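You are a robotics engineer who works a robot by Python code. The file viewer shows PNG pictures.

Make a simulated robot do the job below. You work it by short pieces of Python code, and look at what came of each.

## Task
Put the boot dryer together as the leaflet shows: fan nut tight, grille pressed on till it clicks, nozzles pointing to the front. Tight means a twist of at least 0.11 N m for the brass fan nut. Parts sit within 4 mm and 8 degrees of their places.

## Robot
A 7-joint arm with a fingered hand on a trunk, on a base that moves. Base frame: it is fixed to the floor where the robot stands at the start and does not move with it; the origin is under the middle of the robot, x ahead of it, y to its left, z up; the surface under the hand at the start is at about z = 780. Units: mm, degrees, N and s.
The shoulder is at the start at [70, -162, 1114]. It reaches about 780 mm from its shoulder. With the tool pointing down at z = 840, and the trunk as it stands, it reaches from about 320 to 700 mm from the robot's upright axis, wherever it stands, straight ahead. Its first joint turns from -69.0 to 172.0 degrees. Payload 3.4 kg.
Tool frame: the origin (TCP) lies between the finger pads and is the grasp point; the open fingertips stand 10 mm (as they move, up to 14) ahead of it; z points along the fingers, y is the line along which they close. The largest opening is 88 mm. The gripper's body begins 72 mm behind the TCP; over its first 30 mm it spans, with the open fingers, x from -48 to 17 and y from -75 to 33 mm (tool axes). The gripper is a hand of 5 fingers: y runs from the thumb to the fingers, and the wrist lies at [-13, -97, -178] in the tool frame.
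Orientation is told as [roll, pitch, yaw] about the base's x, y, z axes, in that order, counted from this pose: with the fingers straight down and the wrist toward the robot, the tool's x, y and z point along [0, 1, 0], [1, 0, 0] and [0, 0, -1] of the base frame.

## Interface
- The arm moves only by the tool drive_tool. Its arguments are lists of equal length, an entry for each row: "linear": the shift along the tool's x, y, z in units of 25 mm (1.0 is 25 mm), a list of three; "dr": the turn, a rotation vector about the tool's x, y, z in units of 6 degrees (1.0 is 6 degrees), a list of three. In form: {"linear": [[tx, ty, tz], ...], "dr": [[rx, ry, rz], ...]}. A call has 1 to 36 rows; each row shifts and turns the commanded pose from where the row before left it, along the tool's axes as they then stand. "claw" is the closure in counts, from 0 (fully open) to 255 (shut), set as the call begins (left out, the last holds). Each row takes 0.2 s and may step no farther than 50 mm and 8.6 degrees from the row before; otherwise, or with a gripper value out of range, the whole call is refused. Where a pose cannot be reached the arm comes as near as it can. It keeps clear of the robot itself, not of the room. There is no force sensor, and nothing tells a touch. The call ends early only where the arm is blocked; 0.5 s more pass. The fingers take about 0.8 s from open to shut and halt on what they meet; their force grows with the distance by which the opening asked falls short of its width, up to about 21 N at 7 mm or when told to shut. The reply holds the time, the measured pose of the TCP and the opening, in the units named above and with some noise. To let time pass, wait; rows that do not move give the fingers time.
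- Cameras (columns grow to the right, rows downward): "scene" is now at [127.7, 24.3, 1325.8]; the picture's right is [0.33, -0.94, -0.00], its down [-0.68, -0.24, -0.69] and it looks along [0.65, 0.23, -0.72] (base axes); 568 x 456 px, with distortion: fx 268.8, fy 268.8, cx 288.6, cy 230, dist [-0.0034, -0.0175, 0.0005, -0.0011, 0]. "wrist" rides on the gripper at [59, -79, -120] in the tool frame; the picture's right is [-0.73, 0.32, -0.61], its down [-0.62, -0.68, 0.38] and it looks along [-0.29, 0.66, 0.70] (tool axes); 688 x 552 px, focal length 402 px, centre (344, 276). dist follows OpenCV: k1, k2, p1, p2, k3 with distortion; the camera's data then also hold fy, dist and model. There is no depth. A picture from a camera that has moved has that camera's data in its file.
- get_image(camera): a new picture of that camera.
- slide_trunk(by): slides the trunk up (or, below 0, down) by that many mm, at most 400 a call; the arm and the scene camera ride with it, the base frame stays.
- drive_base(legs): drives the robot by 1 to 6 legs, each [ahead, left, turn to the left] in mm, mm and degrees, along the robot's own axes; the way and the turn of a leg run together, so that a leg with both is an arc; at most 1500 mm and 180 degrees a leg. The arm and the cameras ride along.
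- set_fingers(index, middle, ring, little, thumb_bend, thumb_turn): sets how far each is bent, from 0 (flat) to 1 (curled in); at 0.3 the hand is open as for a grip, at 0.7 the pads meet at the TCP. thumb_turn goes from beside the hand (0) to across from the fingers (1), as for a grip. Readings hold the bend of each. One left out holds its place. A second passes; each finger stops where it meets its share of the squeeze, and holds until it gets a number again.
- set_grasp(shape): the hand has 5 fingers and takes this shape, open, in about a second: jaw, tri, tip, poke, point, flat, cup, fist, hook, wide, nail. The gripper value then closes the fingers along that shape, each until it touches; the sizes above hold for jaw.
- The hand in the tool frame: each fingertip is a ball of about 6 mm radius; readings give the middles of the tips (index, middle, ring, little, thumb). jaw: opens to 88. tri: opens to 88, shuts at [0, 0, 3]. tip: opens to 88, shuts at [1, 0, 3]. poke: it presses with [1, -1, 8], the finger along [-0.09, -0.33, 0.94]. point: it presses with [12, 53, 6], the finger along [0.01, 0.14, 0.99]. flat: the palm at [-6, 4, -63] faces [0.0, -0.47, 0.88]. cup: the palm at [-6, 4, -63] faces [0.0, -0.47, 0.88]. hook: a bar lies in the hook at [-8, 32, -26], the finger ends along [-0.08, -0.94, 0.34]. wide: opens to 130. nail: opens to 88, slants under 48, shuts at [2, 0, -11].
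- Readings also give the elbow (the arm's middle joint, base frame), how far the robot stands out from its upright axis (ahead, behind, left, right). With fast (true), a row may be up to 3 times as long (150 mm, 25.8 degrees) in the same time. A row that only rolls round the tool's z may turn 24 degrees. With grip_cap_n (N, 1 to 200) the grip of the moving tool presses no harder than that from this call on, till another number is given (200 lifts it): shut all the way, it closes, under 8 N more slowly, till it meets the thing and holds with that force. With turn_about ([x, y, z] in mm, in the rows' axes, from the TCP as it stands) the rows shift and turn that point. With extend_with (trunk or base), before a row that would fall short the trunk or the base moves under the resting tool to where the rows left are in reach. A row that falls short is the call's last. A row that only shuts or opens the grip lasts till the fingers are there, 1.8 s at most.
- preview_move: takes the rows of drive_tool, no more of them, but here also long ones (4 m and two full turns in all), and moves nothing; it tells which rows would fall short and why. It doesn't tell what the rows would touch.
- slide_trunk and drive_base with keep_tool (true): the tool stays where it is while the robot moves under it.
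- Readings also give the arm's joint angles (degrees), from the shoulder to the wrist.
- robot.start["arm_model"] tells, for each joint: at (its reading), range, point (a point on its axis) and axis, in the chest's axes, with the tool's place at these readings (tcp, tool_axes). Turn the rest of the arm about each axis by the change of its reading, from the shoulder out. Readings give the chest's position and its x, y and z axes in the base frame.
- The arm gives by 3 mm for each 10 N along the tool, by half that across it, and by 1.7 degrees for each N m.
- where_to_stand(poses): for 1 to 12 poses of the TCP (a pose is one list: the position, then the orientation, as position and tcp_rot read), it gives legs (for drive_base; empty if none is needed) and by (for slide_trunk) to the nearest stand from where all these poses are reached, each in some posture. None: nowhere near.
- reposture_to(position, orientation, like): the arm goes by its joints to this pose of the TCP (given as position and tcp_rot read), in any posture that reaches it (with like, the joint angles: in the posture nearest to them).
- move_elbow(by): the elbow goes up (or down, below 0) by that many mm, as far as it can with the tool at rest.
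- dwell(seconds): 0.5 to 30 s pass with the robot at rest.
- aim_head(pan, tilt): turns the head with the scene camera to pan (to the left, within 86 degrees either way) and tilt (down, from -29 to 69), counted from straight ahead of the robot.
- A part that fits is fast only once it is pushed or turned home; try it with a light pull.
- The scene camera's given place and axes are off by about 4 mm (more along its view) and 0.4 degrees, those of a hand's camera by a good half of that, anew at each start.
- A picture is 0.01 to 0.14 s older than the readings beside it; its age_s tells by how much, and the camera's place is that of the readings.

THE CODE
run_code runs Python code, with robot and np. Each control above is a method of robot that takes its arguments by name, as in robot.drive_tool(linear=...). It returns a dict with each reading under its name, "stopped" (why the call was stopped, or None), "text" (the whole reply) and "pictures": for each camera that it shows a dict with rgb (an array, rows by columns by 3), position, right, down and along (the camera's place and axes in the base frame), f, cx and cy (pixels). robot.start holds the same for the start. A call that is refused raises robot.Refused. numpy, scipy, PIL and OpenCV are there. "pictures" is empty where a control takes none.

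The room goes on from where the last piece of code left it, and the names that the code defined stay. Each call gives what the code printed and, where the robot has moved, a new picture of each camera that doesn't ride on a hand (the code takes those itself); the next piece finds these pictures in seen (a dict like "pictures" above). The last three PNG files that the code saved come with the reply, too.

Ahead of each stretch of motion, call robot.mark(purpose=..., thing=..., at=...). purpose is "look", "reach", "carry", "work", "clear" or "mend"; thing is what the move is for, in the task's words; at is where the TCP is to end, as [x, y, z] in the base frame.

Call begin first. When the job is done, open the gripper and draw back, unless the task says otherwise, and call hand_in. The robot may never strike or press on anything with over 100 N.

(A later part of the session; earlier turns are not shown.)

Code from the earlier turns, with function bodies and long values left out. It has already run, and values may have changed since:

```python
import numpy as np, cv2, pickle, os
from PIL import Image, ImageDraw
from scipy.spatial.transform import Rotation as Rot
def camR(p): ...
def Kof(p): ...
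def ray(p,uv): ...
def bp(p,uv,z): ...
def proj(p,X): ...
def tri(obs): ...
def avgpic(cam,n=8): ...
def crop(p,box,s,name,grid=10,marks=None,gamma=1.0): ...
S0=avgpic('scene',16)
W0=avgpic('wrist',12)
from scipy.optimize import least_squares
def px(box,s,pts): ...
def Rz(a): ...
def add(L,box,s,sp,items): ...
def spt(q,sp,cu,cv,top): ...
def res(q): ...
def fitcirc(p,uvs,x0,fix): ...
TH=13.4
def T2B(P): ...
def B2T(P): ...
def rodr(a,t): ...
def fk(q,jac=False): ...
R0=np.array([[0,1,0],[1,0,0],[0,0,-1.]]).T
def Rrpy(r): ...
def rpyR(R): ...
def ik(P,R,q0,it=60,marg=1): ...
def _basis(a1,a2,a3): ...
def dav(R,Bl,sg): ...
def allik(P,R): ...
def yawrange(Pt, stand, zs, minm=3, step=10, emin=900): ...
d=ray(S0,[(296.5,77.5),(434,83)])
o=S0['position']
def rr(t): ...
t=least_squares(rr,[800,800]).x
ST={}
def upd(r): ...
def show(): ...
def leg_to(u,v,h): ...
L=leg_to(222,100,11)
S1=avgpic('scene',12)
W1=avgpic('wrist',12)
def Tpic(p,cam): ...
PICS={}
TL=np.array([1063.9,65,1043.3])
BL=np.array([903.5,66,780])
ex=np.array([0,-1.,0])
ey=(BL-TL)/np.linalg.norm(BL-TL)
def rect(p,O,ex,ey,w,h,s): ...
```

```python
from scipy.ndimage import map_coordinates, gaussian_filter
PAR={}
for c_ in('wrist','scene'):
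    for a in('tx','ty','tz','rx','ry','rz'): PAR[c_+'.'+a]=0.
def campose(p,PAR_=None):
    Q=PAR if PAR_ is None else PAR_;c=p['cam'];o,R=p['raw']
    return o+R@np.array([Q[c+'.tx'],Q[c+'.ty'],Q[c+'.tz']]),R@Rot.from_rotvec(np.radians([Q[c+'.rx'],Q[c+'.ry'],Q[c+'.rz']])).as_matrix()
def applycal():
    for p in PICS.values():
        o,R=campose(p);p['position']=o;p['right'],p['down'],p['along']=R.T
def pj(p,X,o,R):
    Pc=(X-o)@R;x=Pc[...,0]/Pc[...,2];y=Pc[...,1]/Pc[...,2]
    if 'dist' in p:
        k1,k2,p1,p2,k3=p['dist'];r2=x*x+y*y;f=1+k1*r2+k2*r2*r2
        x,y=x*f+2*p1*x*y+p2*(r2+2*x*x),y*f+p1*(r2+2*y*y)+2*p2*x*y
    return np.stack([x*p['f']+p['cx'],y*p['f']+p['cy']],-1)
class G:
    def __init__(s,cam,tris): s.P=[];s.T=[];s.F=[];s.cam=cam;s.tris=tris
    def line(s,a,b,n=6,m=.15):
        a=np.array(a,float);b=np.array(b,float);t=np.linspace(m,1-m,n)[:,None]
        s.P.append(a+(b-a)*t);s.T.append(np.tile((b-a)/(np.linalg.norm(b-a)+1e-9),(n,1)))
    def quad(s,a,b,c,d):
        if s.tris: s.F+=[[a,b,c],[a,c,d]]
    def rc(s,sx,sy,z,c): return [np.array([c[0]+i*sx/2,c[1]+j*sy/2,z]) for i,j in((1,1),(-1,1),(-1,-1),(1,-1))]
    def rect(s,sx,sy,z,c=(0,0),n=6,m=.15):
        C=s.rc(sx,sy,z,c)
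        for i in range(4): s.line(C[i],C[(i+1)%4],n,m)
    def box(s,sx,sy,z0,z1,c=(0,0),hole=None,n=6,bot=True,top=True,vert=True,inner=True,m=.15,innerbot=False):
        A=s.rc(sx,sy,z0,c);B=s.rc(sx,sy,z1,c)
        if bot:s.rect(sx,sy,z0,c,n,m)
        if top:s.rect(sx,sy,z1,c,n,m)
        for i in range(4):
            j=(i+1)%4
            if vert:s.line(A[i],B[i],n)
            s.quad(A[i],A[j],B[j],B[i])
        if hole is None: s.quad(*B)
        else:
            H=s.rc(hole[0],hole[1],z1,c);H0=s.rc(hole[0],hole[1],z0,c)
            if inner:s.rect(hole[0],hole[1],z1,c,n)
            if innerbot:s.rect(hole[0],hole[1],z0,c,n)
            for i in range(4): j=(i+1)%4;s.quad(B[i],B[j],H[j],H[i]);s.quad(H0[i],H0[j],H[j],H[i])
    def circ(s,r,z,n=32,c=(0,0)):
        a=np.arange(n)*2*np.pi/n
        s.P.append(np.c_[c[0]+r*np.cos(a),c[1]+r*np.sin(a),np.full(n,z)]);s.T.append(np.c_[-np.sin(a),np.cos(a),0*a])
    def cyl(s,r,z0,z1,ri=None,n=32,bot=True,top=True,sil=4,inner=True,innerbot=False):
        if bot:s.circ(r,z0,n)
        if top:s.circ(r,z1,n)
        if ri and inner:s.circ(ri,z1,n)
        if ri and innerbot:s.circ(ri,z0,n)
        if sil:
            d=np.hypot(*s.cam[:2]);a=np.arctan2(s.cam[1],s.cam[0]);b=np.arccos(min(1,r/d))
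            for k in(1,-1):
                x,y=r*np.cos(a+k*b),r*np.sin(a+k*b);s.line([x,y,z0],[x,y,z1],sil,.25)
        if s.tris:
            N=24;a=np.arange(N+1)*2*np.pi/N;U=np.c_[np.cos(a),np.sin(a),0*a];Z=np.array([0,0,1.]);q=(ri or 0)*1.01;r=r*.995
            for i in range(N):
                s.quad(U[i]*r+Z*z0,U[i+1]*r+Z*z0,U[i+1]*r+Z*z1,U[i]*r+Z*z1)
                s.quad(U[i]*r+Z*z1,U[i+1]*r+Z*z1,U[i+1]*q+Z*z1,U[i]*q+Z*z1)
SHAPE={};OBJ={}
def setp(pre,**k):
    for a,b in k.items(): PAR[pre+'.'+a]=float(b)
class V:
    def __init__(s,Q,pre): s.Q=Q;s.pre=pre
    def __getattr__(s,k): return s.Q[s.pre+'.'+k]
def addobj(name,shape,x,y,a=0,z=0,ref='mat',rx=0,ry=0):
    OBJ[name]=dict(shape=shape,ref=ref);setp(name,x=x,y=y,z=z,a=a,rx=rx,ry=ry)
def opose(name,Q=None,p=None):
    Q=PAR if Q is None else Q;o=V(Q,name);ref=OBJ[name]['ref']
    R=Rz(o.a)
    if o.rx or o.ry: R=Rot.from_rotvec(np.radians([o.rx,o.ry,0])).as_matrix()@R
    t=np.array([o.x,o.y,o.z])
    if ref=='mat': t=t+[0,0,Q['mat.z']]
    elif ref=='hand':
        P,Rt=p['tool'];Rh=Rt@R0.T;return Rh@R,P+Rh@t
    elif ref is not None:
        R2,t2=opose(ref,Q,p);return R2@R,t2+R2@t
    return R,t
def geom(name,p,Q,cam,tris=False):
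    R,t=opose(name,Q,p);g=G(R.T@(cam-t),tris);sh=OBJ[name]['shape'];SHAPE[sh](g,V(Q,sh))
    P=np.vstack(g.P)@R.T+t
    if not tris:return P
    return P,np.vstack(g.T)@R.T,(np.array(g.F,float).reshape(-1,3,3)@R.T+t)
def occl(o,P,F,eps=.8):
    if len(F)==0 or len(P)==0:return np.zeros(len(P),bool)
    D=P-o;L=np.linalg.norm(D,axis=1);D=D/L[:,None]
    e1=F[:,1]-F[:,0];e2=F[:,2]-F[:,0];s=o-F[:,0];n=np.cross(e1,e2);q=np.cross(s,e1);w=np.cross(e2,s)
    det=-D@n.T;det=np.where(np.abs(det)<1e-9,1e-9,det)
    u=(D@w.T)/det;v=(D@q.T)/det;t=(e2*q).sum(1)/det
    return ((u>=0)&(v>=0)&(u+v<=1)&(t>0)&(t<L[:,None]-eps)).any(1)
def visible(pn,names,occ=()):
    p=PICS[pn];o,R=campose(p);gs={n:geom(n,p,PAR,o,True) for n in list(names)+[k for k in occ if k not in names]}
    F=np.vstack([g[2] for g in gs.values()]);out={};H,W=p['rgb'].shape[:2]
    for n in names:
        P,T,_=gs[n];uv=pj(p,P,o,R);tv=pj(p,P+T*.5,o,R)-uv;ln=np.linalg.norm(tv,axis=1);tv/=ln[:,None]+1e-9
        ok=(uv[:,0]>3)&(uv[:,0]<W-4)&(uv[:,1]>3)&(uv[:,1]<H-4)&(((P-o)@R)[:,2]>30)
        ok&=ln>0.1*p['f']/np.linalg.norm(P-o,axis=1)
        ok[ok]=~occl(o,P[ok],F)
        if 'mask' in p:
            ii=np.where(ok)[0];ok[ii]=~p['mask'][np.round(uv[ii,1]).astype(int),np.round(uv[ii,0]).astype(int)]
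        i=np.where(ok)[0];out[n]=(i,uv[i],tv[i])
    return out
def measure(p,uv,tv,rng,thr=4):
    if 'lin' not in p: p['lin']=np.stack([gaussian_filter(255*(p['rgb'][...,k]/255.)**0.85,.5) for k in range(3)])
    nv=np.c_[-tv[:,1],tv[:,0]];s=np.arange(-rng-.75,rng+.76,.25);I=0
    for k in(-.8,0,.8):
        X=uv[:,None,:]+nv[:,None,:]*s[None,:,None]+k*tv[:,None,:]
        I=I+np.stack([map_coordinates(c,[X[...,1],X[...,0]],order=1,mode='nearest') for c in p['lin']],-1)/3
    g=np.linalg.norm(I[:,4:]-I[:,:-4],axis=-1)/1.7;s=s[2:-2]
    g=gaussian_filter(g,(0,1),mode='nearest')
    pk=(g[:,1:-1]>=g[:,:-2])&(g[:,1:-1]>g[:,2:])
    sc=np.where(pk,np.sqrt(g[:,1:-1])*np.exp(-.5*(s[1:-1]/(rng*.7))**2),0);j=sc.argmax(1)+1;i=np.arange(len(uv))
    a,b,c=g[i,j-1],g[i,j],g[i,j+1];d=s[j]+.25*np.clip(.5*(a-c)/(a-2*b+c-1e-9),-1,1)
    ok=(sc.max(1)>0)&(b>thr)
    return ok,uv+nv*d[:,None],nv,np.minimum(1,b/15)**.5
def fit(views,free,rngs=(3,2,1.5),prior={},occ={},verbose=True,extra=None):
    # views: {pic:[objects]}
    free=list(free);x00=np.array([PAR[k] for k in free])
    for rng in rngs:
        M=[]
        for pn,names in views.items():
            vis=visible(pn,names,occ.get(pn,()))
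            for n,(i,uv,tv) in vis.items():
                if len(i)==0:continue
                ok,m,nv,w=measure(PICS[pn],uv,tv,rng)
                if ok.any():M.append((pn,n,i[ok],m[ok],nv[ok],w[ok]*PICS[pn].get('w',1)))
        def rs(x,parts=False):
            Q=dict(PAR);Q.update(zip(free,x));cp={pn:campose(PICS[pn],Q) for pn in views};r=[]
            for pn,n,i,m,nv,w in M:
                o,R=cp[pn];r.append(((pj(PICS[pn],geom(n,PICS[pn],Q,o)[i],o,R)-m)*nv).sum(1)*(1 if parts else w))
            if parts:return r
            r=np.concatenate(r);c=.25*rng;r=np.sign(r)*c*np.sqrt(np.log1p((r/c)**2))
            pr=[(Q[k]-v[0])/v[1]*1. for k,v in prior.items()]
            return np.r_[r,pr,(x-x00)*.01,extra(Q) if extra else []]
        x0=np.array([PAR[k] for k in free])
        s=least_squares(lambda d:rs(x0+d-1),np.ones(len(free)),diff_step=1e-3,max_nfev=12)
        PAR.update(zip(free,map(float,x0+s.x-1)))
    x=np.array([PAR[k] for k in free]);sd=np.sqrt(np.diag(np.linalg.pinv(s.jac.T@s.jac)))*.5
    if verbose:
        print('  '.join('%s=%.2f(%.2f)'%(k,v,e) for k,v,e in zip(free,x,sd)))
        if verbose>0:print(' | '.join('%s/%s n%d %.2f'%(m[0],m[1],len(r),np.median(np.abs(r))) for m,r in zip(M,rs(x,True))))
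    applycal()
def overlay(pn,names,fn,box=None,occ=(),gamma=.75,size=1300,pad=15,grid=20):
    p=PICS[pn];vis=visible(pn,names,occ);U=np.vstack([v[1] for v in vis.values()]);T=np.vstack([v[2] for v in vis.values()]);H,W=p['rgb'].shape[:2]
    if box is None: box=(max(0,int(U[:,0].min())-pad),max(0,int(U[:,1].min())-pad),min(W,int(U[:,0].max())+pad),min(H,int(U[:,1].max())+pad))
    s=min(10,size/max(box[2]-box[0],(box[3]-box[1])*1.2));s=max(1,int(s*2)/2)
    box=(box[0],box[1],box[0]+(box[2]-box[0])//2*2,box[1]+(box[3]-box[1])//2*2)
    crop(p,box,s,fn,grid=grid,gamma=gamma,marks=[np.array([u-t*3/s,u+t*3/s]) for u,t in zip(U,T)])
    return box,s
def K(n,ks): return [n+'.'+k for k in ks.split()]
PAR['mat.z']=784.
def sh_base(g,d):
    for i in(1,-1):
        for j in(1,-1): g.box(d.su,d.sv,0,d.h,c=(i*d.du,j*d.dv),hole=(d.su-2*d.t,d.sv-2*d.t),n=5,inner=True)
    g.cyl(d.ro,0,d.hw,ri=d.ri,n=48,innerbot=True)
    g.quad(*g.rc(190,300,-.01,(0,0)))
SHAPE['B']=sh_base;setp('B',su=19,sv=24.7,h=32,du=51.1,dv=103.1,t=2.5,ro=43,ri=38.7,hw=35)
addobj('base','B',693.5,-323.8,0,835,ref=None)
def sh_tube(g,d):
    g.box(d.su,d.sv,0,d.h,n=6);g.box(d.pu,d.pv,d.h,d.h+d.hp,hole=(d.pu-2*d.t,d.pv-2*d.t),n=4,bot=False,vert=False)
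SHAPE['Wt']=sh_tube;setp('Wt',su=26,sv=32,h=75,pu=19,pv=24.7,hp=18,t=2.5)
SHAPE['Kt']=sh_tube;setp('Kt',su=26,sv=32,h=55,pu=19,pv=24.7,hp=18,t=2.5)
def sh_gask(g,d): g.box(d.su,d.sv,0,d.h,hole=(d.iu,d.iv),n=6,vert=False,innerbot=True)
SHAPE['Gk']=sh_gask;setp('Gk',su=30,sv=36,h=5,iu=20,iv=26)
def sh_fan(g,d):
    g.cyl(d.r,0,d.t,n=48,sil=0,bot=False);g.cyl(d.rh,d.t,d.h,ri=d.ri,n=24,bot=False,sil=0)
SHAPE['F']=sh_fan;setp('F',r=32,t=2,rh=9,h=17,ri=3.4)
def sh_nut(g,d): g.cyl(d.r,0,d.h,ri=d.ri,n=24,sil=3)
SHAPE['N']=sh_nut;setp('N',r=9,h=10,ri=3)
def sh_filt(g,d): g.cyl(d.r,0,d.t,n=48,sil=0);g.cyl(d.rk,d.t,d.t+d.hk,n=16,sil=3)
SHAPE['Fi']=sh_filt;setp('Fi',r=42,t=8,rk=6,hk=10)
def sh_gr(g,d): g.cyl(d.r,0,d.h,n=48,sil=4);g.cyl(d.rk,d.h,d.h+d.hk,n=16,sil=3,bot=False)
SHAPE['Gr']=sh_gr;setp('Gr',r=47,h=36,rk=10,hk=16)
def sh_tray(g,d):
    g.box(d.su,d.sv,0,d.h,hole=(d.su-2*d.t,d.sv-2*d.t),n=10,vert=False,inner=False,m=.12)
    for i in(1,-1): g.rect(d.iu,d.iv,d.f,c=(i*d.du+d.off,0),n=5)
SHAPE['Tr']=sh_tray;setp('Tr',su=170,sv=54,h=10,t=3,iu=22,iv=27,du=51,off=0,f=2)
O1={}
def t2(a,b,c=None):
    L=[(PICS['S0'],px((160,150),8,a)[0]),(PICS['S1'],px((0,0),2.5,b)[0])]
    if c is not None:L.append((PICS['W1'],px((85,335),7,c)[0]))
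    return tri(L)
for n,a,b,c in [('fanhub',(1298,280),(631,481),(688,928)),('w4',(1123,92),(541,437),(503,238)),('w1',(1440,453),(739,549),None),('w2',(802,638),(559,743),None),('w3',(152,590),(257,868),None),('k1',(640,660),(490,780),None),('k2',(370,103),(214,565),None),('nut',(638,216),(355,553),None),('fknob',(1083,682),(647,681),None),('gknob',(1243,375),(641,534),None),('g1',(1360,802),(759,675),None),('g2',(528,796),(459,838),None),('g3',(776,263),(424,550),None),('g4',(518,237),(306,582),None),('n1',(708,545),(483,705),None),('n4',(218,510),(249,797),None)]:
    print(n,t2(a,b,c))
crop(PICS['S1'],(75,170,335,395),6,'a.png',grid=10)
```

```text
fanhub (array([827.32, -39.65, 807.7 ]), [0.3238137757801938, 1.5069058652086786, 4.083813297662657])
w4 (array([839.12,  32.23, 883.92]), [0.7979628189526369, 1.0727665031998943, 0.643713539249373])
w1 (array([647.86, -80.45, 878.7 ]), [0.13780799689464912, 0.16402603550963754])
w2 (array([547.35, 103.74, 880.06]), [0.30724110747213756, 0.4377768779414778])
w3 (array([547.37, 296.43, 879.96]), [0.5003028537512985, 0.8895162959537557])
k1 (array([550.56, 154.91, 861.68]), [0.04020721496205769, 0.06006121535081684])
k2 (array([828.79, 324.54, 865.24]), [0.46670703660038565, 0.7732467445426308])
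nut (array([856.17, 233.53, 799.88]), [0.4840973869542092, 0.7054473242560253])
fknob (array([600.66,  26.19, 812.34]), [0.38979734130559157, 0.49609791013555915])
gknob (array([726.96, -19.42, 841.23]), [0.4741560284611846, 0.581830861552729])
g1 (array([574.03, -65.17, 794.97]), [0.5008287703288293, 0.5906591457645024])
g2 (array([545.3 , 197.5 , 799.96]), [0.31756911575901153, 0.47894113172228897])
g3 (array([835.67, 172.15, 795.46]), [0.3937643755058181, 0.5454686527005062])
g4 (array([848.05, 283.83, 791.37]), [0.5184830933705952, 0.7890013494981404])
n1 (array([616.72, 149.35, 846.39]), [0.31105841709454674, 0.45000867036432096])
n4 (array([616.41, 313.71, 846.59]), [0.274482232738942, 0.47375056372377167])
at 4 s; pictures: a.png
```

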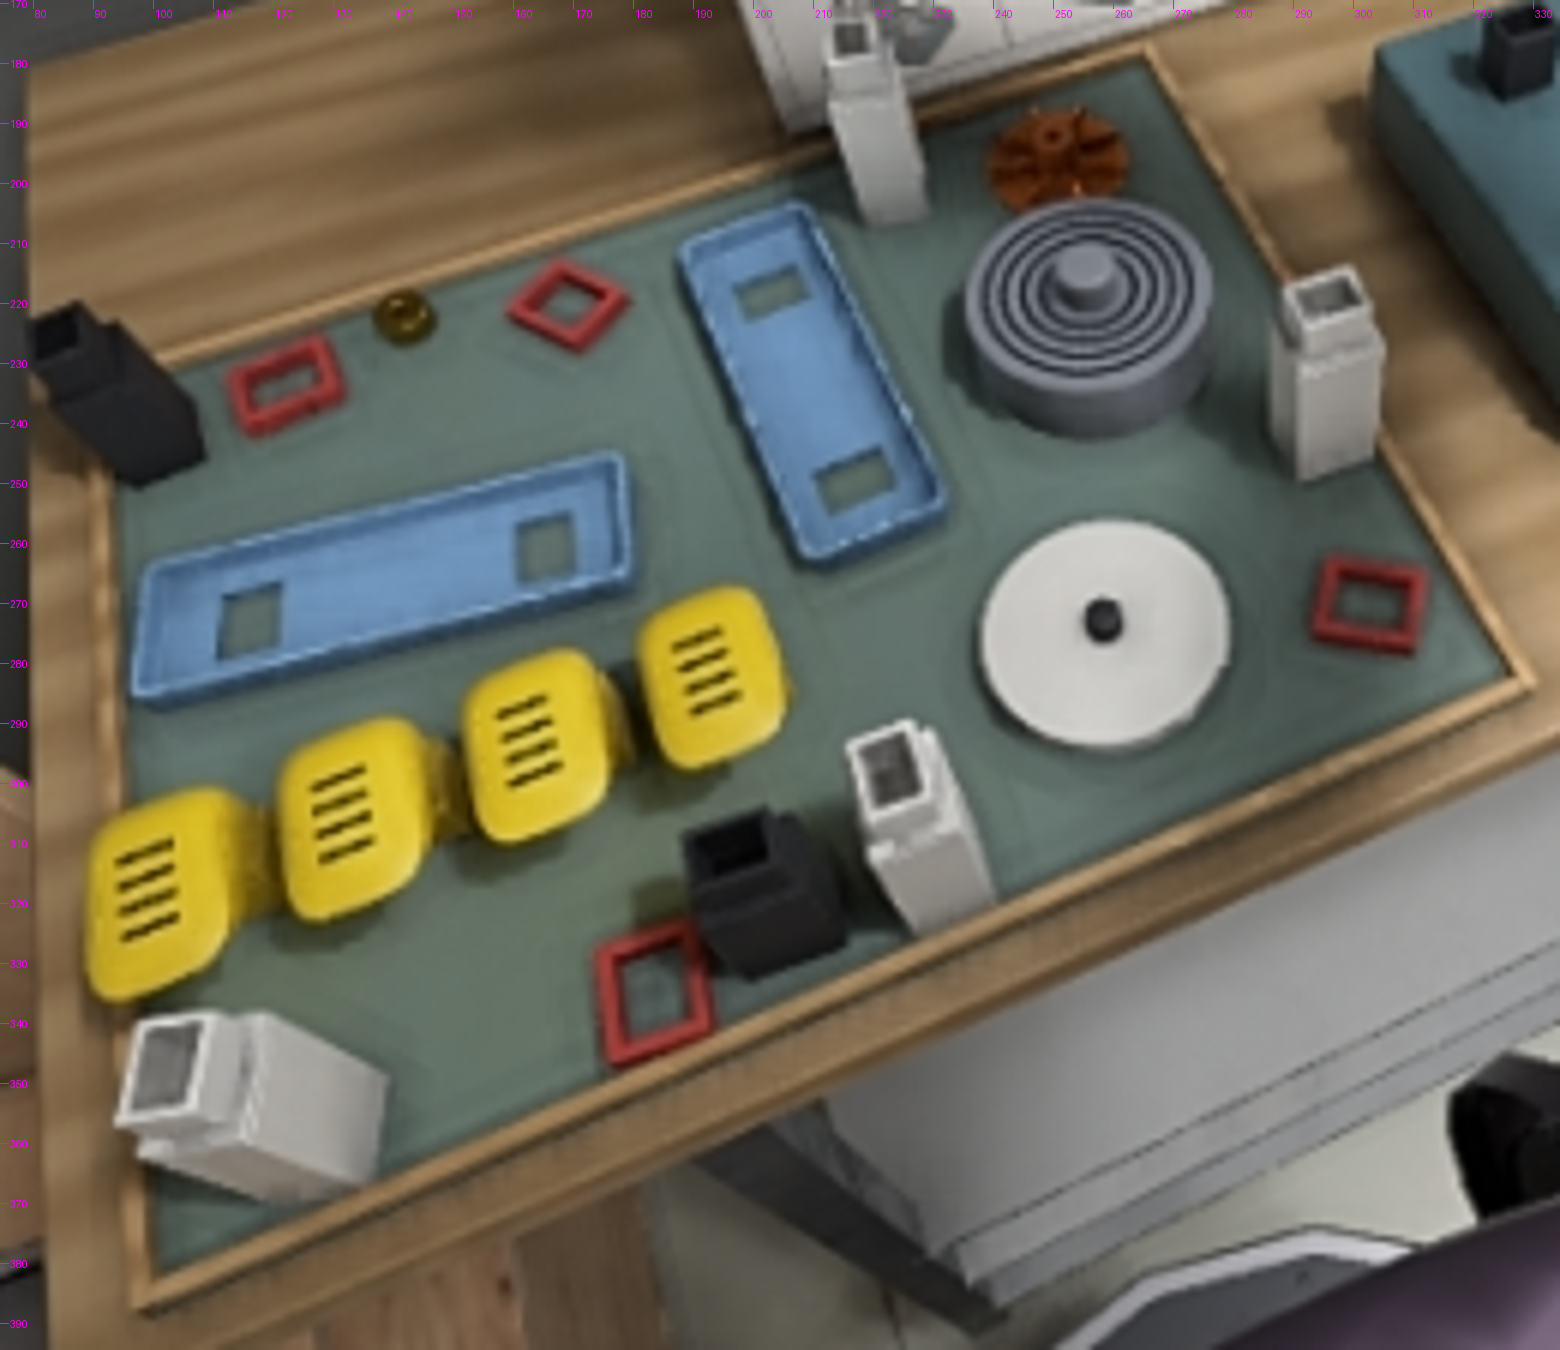

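```python
PAR['mat.z']=787.
def seed(pn,box,s,pts,z):
    C=bp(PICS[pn],px(box,s,pts),z);c=C.mean(0);e1=(C[1]-C[0]+C[2]-C[3])/2;e2=(C[3]-C[0]+C[2]-C[1])/2
    l1,l2=np.linalg.norm(e1),np.linalg.norm(e2);a1=np.degrees(np.arctan2(e1[1],e1[0]));a2=np.degrees(np.arctan2(e2[1],e2[0]))
    if l1>l2:l1,l2,a1,a2=l2,l1,a2,a1
    a=a1+((a2-90-a1+90)%180-90)*.6;a=(a+90)%180-90
    return c[0],c[1],a,l1,l2
B_=(75,170)
for n,sh,pts,z in [('w1','Wt',[(1282,284),(1353,264),(1369,303),(1298,326)],881),('w2','Wt',[(845,741),(909,717),(932,796),(862,823)],881),('w3','Wt',[(133,1016),(208,1010),(196,1108),(115,1123)],881),
 ('k1','Kt',[(681,826),(763,806),(775,859),(690,880)],863),('k2','Kt',[(27,316),(75,299),(86,341),(31,365)],863),
 ('g1','Gk',[(1321,555),(1426,563),(1419,652),(1311,640)],793),('g2','Gk',[(592,942),(694,915),(712,1036),(610,1068)],793),('g3','Gk',[(562,257),(630,300),(575,349),(504,307)],793),('g4','Gk',[(227,372),(326,334),(343,393),(240,435)],793),
 ('tA','Tr',[(676,246),(806,196),(951,508),(805,568)],797),('tB','Tr',[(142,569),(627,448),(633,580),(127,703)],797)]:
    x,y,a,l1,l2=seed('S1',B_,6,pts,z)
    if sh=='Tr':a=(a+180)%180-90
    print(n,np.array([x,y,a,l1,l2]));addobj(n,sh,x,y,a)
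x,y,a,l1,l2=seed('W1',(85,335),7,[(315,215),(574,64),(692,243),(432,402)],881);print('w4',x,y,a,l1,l2);addobj('w4','Wt',x,y,a)
for n,sh,P,z in[('fan','F',(1053,135),805),('nut','N',(402,308),797),('filt','Fi',(1101,616),808),('gr','Gr',(1084,262),840)]:
    c=bp(PICS['S1'],px(B_,6,P),z);addobj(n,sh,c[0],c[1]);print(n,c)
setp('Tr',su=166,sv=52)
parts=['w1','w2','w3','w4','k1','k2','g1','g2','g3','g4','tA','tB','fan','nut','filt','gr']
for it in range(2):
  fit({'S1':parts},[k for n in parts for k in K(n,'x y a' if n[0] in'wkt' or n[:2] in('g1','g2','g3','g4') else 'x y')]+K('Wt','su sv h hp')+K('Kt','su sv h')+K('Gk','su sv iu iv')+K('Tr','su sv iu iv du')+K('Fi','r t hk')+K('Gr','r h hk rk')+K('F','r'),rngs=(2,1.5),verbose=it)
overlay('S1',parts,'a.png',size=1560,pad=8)
overlay('W1',['w4','fan','tA','gr'],'b.png')
overlay('S0',parts,'c.png',size=1560,pad=8)
```

```text
w1 [647.6  -81.26  -5.75  18.5   26.27]
w2 [546.21 104.68  86.81  19.28  25.36]
w3 [547.44 295.66  76.41  19.47  25.49]
k1 [552.57 153.59  -7.41  16.7   23.42]
k2 [835.86 327.26 -83.96  17.21  23.47]
g1 [575.34 -65.83 -31.21  35.31  38.58]
g2 [548.97 198.12  84.23  31.28  39.92]
g3 [837.24 171.7  -57.66  30.71  41.09]
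g4 [843.97 281.93   5.01  34.21  38.76]
tA [760.21  91.43   2.97  56.51 174.18]
tB [734.8  253.73  81.84  57.05 172.82]
w4 840.6419479798043 32.31181979222723 77.94501227345933 19.039601877746787 24.80832771194777
fan [830.96 -39.49 805.  ]
nut [859.39 233.03 797.  ]
filt [603.12  25.62 808.  ]
gr [729.45 -19.29 840.  ]
w1.x=647.94(0.43)  w1.y=-82.24(0.28)  w1.a=-3.16(1.18)  w2.x=546.07(0.31)  w2.y=103.85(0.19)  w2.a=88.30(0.91)  w3.x=547.43(0.27)  w3.y=296.50(0.28)  w3.a=73.59(0.80)  w4.x=843.29(0.68)  w4.y=30.76(0.28)  w4.a=77.43(1.32)  k1.x=552.12(0.37)  k1.y=154.28(0.22)  k1.a=-4.49(1.30)  k2.x=838.08(0.61)  k2.y=329.55(0.38)  k2.a=-85.24(1.62)  g1.x=575.89(0.27)  g1.y=-67.32(0.26)  g1.a=-35.39(1.55)  g2.x=548.85(0.23)  g2.y=198.54(0.21)  g2.a=86.29(1.17)  g3.x=834.51(0.46)  g3.y=171.72(0.38)  g3.a=-65.52(2.23)  g4.x=842.46(0.38)  g4.y=281.63(0.24)  g4.a=7.58(1.76)  tA.x=758.37(0.29)  tA.y=92.03(0.23)  tA.a=3.45(0.28)  tB.x=733.58(0.24)  tB.y=253.33(0.21)  tB.a=81.97(0.28)  fan.x=830.98(0.35)  fan.y=-39.23(0.28)  nut.x=861.69(0.47)  nut.y=234.28(0.36)  filt.x=608.60(0.25)  filt.y=23.69(0.15)  gr.x=730.51(0.61)  gr.y=-19.74(0.25)  Wt.su=26.84(0.36)  Wt.sv=33.25(0.29)  Wt.h=74.18(0.62)  Wt.hp=17.54(0.52)  Kt.su=26.38(0.61)  Kt.sv=33.09(0.50)  Kt.h=54.12(0.65)  Gk.su=31.12(0.40)  Gk.sv=39.39(0.38)  Gk.iu=21.85(0.40)  Gk.iv=26.80(0.37)  Tr.su=166.22(0.52)  Tr.sv=54.00(0.44)  Tr.iu=22.01(0.45)  Tr.iv=28.39(0.49)  Tr.du=52.07(0.22)  Fi.r=44.67(0.13)  Fi.t=0.06(0.67)  Fi.hk=11.13(1.03)  Gr.r=48.23(0.24)  Gr.h=34.32(0.87)  Gr.hk=15.08(0.78)  Gr.rk=11.31(0.37)  F.r=30.19(0.39)
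S1/w1 n75 0.18 | S1/w2 n80 0.27 | S1/w3 n76 0.21 | S1/w4 n81 0.38 | S1/k1 n64 0.20 | S1/k2 n66 0.18 | S1/g1 n65 0.14 | S1/g2 n71 0.23 | S1/g3 n69 0.49 | S1/g4 n71 0.18 | S1/tA n89 0.19 | S1/tB n99 0.19 | S1/fan n81 0.12 | S1/nut n68 0.53 | S1/filt n125 0.08 | S1/gr n93 0.11
at 4 s; pictures: a.png, b.png, c.png
```

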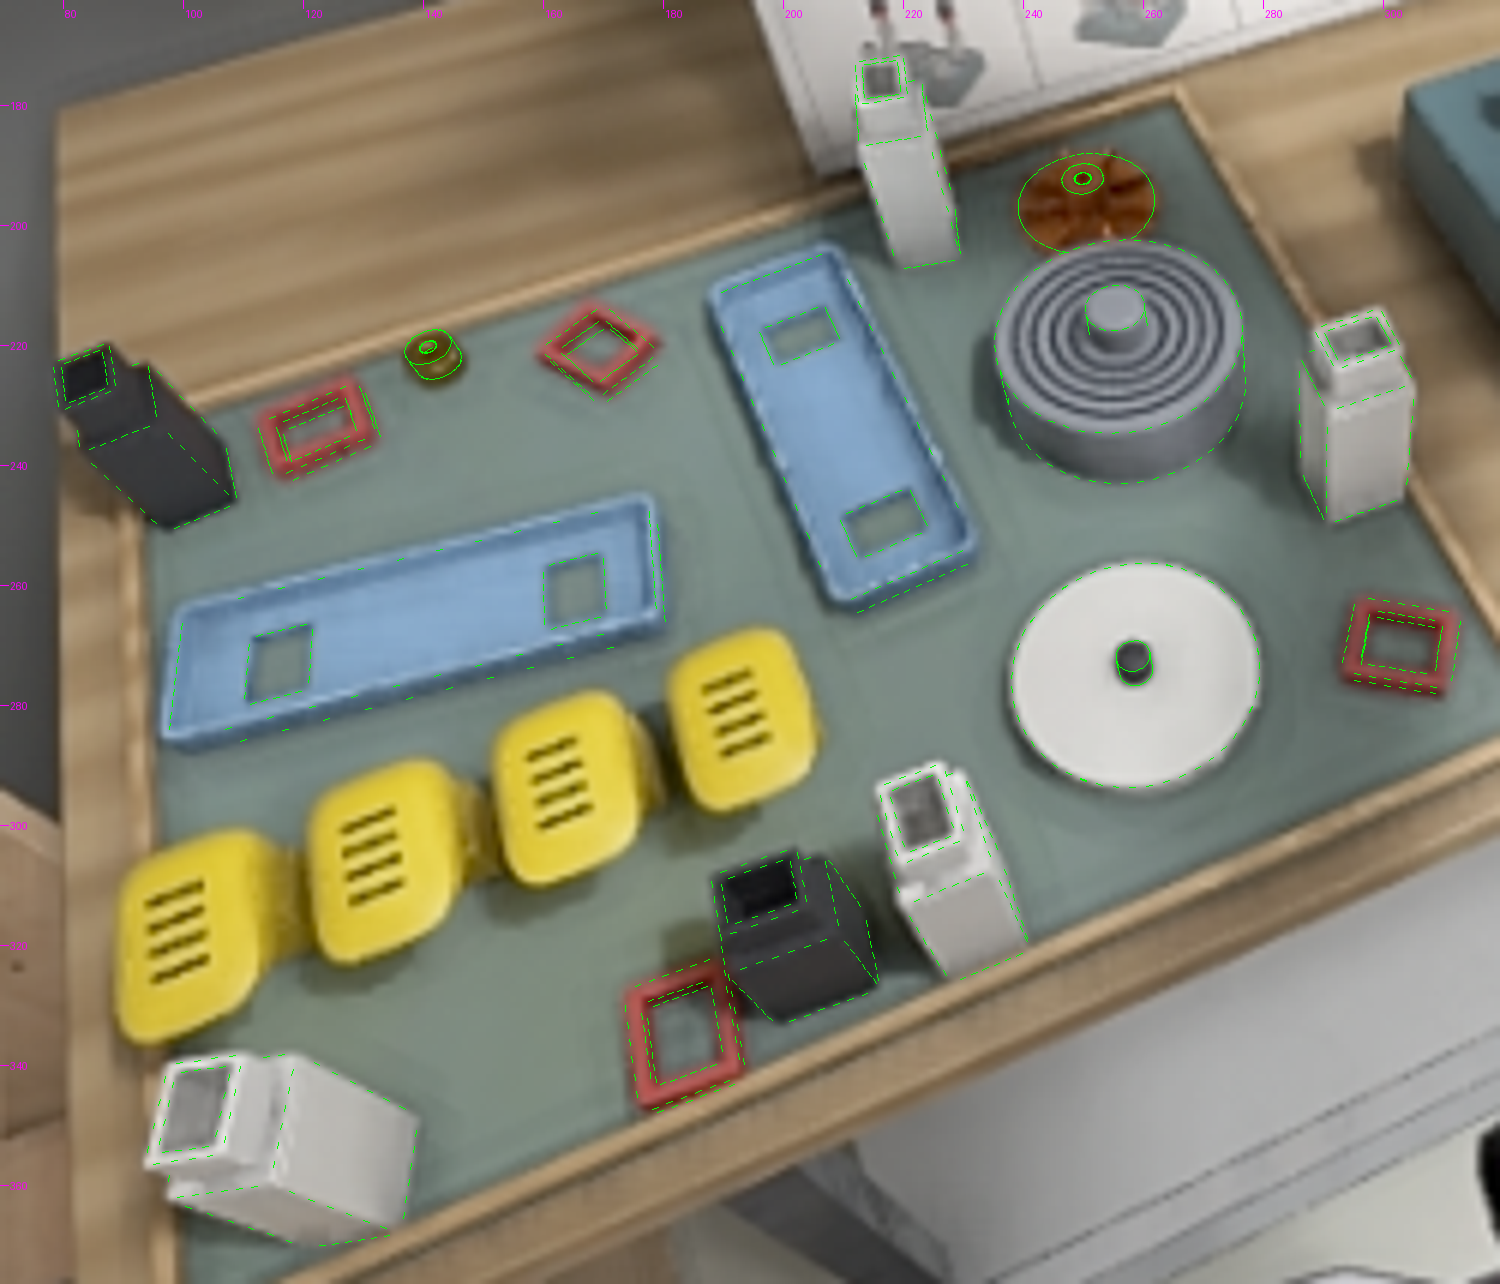

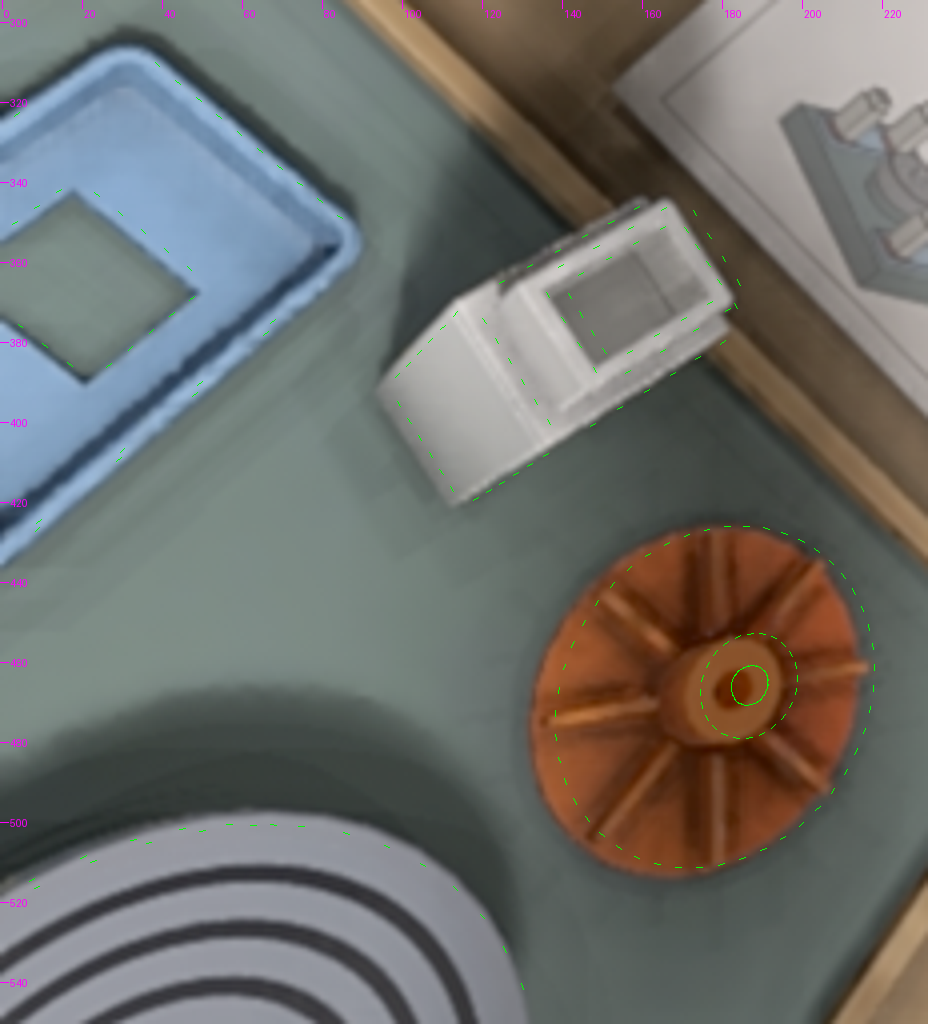

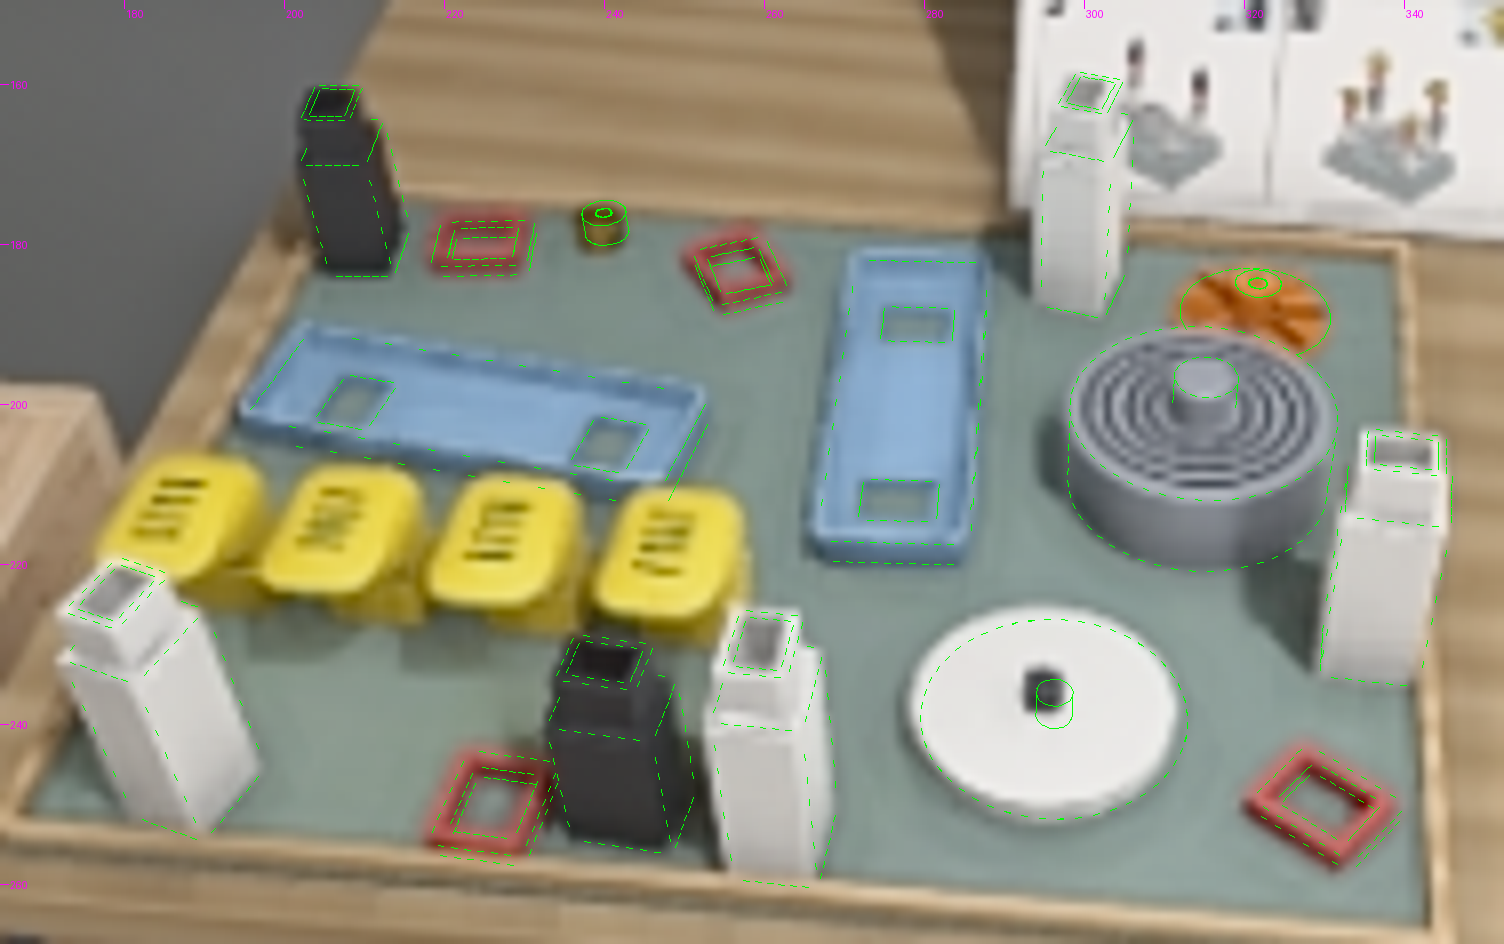

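```python
print(robot.get_image(camera='wrist').keys())
setp('Fi',t=10,r=43,hk=11);setp('filt',x=604,y=25.5);setp('g3',a=-56,x=836.5)
setp('Tr',su=168,h=8)
sv=dict(PAR)
fit({'W1':['w4','fan']},K('w4','x y a')+K('fan','x y'),rngs=(5,3,2))
fit({'W1':['w4','fan']},K('w4','x y a')+K('fan','x y')+K('F','r h rh ri')+K('Wt','su sv h hp pu pv t'),rngs=(2,1.5))
fit({'W0':['base']},K('base','x y z a')+K('B','su sv h du dv t ro ri hw'),rngs=(3,2,1.5),prior={'base.z':(835,.3)})
CP={c_+'.'+a:(0,s_) for c_,(st,sr) in(('wrist',(2.3,.25)),('scene',(4,.4))) for a,s_ in(('tx',st),('ty',st),('tz',st*1.3),('rx',sr),('ry',sr),('rz',sr))}
def posek(n): return K(n,'x y a' if OBJ[n]['shape'] in('Wt','Kt','Gk','Tr','Nz','B') else 'x y')
import time;t0=time.time()
pp=['w1','w2','w3','w4','k1','k2','tA','tB','fan','filt','gr']
for pn in('S0','S1'):PICS[pn]['w']=.7
fit({'W0':['base'],'W1':['w4','fan','tA','gr'],'S0':pp+['base'],'S1':pp},list(CP)+[k for n in pp+['base'] for k in posek(n)]+['base.z','mat.z']+K('B','du dv h hw ro ri su sv')+K('Wt','h hp su sv pu pv')+K('Kt','h')+K('Tr','su sv iu iv du h')+K('Fi','r t hk')+K('Gr','r h hk rk')+K('F','r h'),rngs=(3,2,1.5),prior=CP)
print(time.time()-t0)
overlay('W1',['w4','fan','tA','gr'],'a.png')
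overlay('W0',['base'],'b.png')
p=PICS['W1'];Pt=B2T(ST['position']);Rt=Rz(-TH)@Rrpy(ST['tcp_rot'])
tips=np.array(ST['fingertips']);C=Pt+tips@Rt.T;uv=proj(p,C);dist=(C-p['position'])@p['along']
a=np.linspace(0,2*np.pi,30)
crop(p,(230,230,420,530),4,'c.png',gamma=.6,marks=[u+6*402/d*np.c_[np.cos(a),np.sin(a)] for u,d in zip(uv,dist)])
```

```text
dict_keys(['stopped', 'text', 'taken', 'pictures'])
w4.x=841.31(0.10)  w4.y=32.02(0.06)  w4.a=77.22(0.28)  fan.x=828.47(0.07)  fan.y=-37.22(0.07)
W1/w4 n78 0.22 | W1/fan n95 0.31
w4.x=841.95(0.76)  w4.y=31.99(0.13)  w4.a=77.49(0.27)  fan.x=828.19(0.08)  fan.y=-36.93(0.08)  F.r=30.52(0.07)  F.h=18.86(0.40)  F.rh=8.77(0.09)  F.ri=3.38(0.08)  Wt.su=27.11(0.15)  Wt.sv=34.00(1.50)  Wt.h=77.36(0.79)  Wt.hp=11.55(2.24)  Wt.pu=19.71(0.29)  Wt.pv=25.65(0.33)  Wt.t=2.78(0.14)
W1/w4 n79 0.11 | W1/fan n94 0.12
base.x=693.22(0.16)  base.y=-323.95(0.05)  base.z=835.00(0.15)  base.a=0.01(0.03)  B.su=18.94(0.16)  B.sv=25.00(0.10)  B.h=32.52(0.17)  B.du=51.10(0.08)  B.dv=103.16(0.08)  B.t=2.58(0.08)  B.ro=43.23(0.09)  B.ri=38.83(0.07)  B.hw=34.90(0.17)
W0/base n375 0.17
wrist.tx=-0.14(0.91)  wrist.ty=0.85(0.64)  wrist.tz=-3.56(1.09)  wrist.rx=-0.12(0.08)  wrist.ry=0.26(0.06)  wrist.rz=0.06(0.07)  scene.tx=-1.73(1.03)  scene.ty=4.08(0.99)  scene.tz=1.07(1.03)  scene.rx=0.03(0.06)  scene.ry=0.23(0.08)  scene.rz=0.13(0.07)  w1.x=645.57(0.72)  w1.y=-81.82(0.56)  w1.a=-4.06(1.23)  w2.x=544.09(0.78)  w2.y=104.92(0.51)  w2.a=87.45(0.97)  w3.x=545.91(1.00)  w3.y=296.89(0.65)  w3.a=72.66(0.91)  w4.x=840.24(0.78)  w4.y=30.91(0.65)  w4.a=77.53(0.39)  k1.x=550.13(0.84)  k1.y=155.06(0.55)  k1.a=-4.64(1.49)  k2.x=835.57(1.25)  k2.y=328.56(0.88)  k2.a=-85.81(1.63)  tA.x=755.57(0.80)  tA.y=91.28(0.61)  tA.a=2.96(0.21)  tB.x=730.97(1.02)  tB.y=252.69(0.69)  tB.a=81.86(0.35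)  fan.x=826.76(0.74)  fan.y=-39.26(0.66)  filt.x=603.27(0.87)  filt.y=25.35(0.51)  gr.x=728.93(0.70)  gr.y=-19.93(0.61)  base.x=694.77(1.24)  base.y=-325.51(1.02)  base.a=-0.11(0.09)  base.z=831.92(1.68)  mat.z=784.63(1.30)  B.du=52.07(0.19)  B.dv=105.02(0.35)  B.h=33.18(0.20)  B.hw=35.50(0.21)  B.ro=44.01(0.17)  B.ri=39.54(0.15)  B.su=19.12(0.15)  B.sv=25.41(0.11)  Wt.h=74.45(0.55)  Wt.hp=17.04(0.50)  Wt.su=27.48(0.16)  Wt.sv=32.93(0.29)  Wt.pu=19.75(0.17)  Wt.pv=25.83(0.17)  Kt.h=54.08(0.57)  Tr.su=170.54(0.40)  Tr.sv=55.80(0.36)  Tr.iu=21.73(0.21)  Tr.iv=27.94(0.28)  Tr.du=52.11(0.20)  Tr.h=12.32(0.41)  Fi.r=43.64(0.24)  Fi.t=7.55(1.10)  Fi.hk=9.14(1.11)  Gr.r=48.63(0.18)  Gr.h=32.60(0.57)  Gr.hk=14.80(0.76)  Gr.rk=11.28(0.38)  F.r=30.94(0.09)  F.h=18.70(0.34)
W0/base n375 0.13 | W1/w4 n67 0.12 | W1/fan n93 0.15 | W1/tA n34 0.13 | W1/gr n18 0.32 | S0/w1 n78 0.25 | S0/w2 n78 0.49 | S0/w3 n75 0.20 | S0/w4 n72 0.36 | S0/k1 n64 0.30 | S0/k2 n58 0.20 | S0/tA n95 0.18 | S0/tB n99 0.25 | S0/fan n77 0.32 | S0/filt n99 0.39 | S0/gr n98 0.22 | S0/base n380 0.21 | S1/w1 n75 0.20 | S1/w2 n80 0.26 | S1/w3 n75 0.16 | S1/w4 n80 0.34 | S1/k1 n65 0.20 | S1/k2 n66 0.18 | S1/tA n90 0.17 | S1/tB n100 0.21 | S1/fan n81 0.15 | S1/filt n101 0.26 | S1/gr n93 0.17
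120.21674609184265
at 4 s; pictures: a.png, b.png, c.png
```

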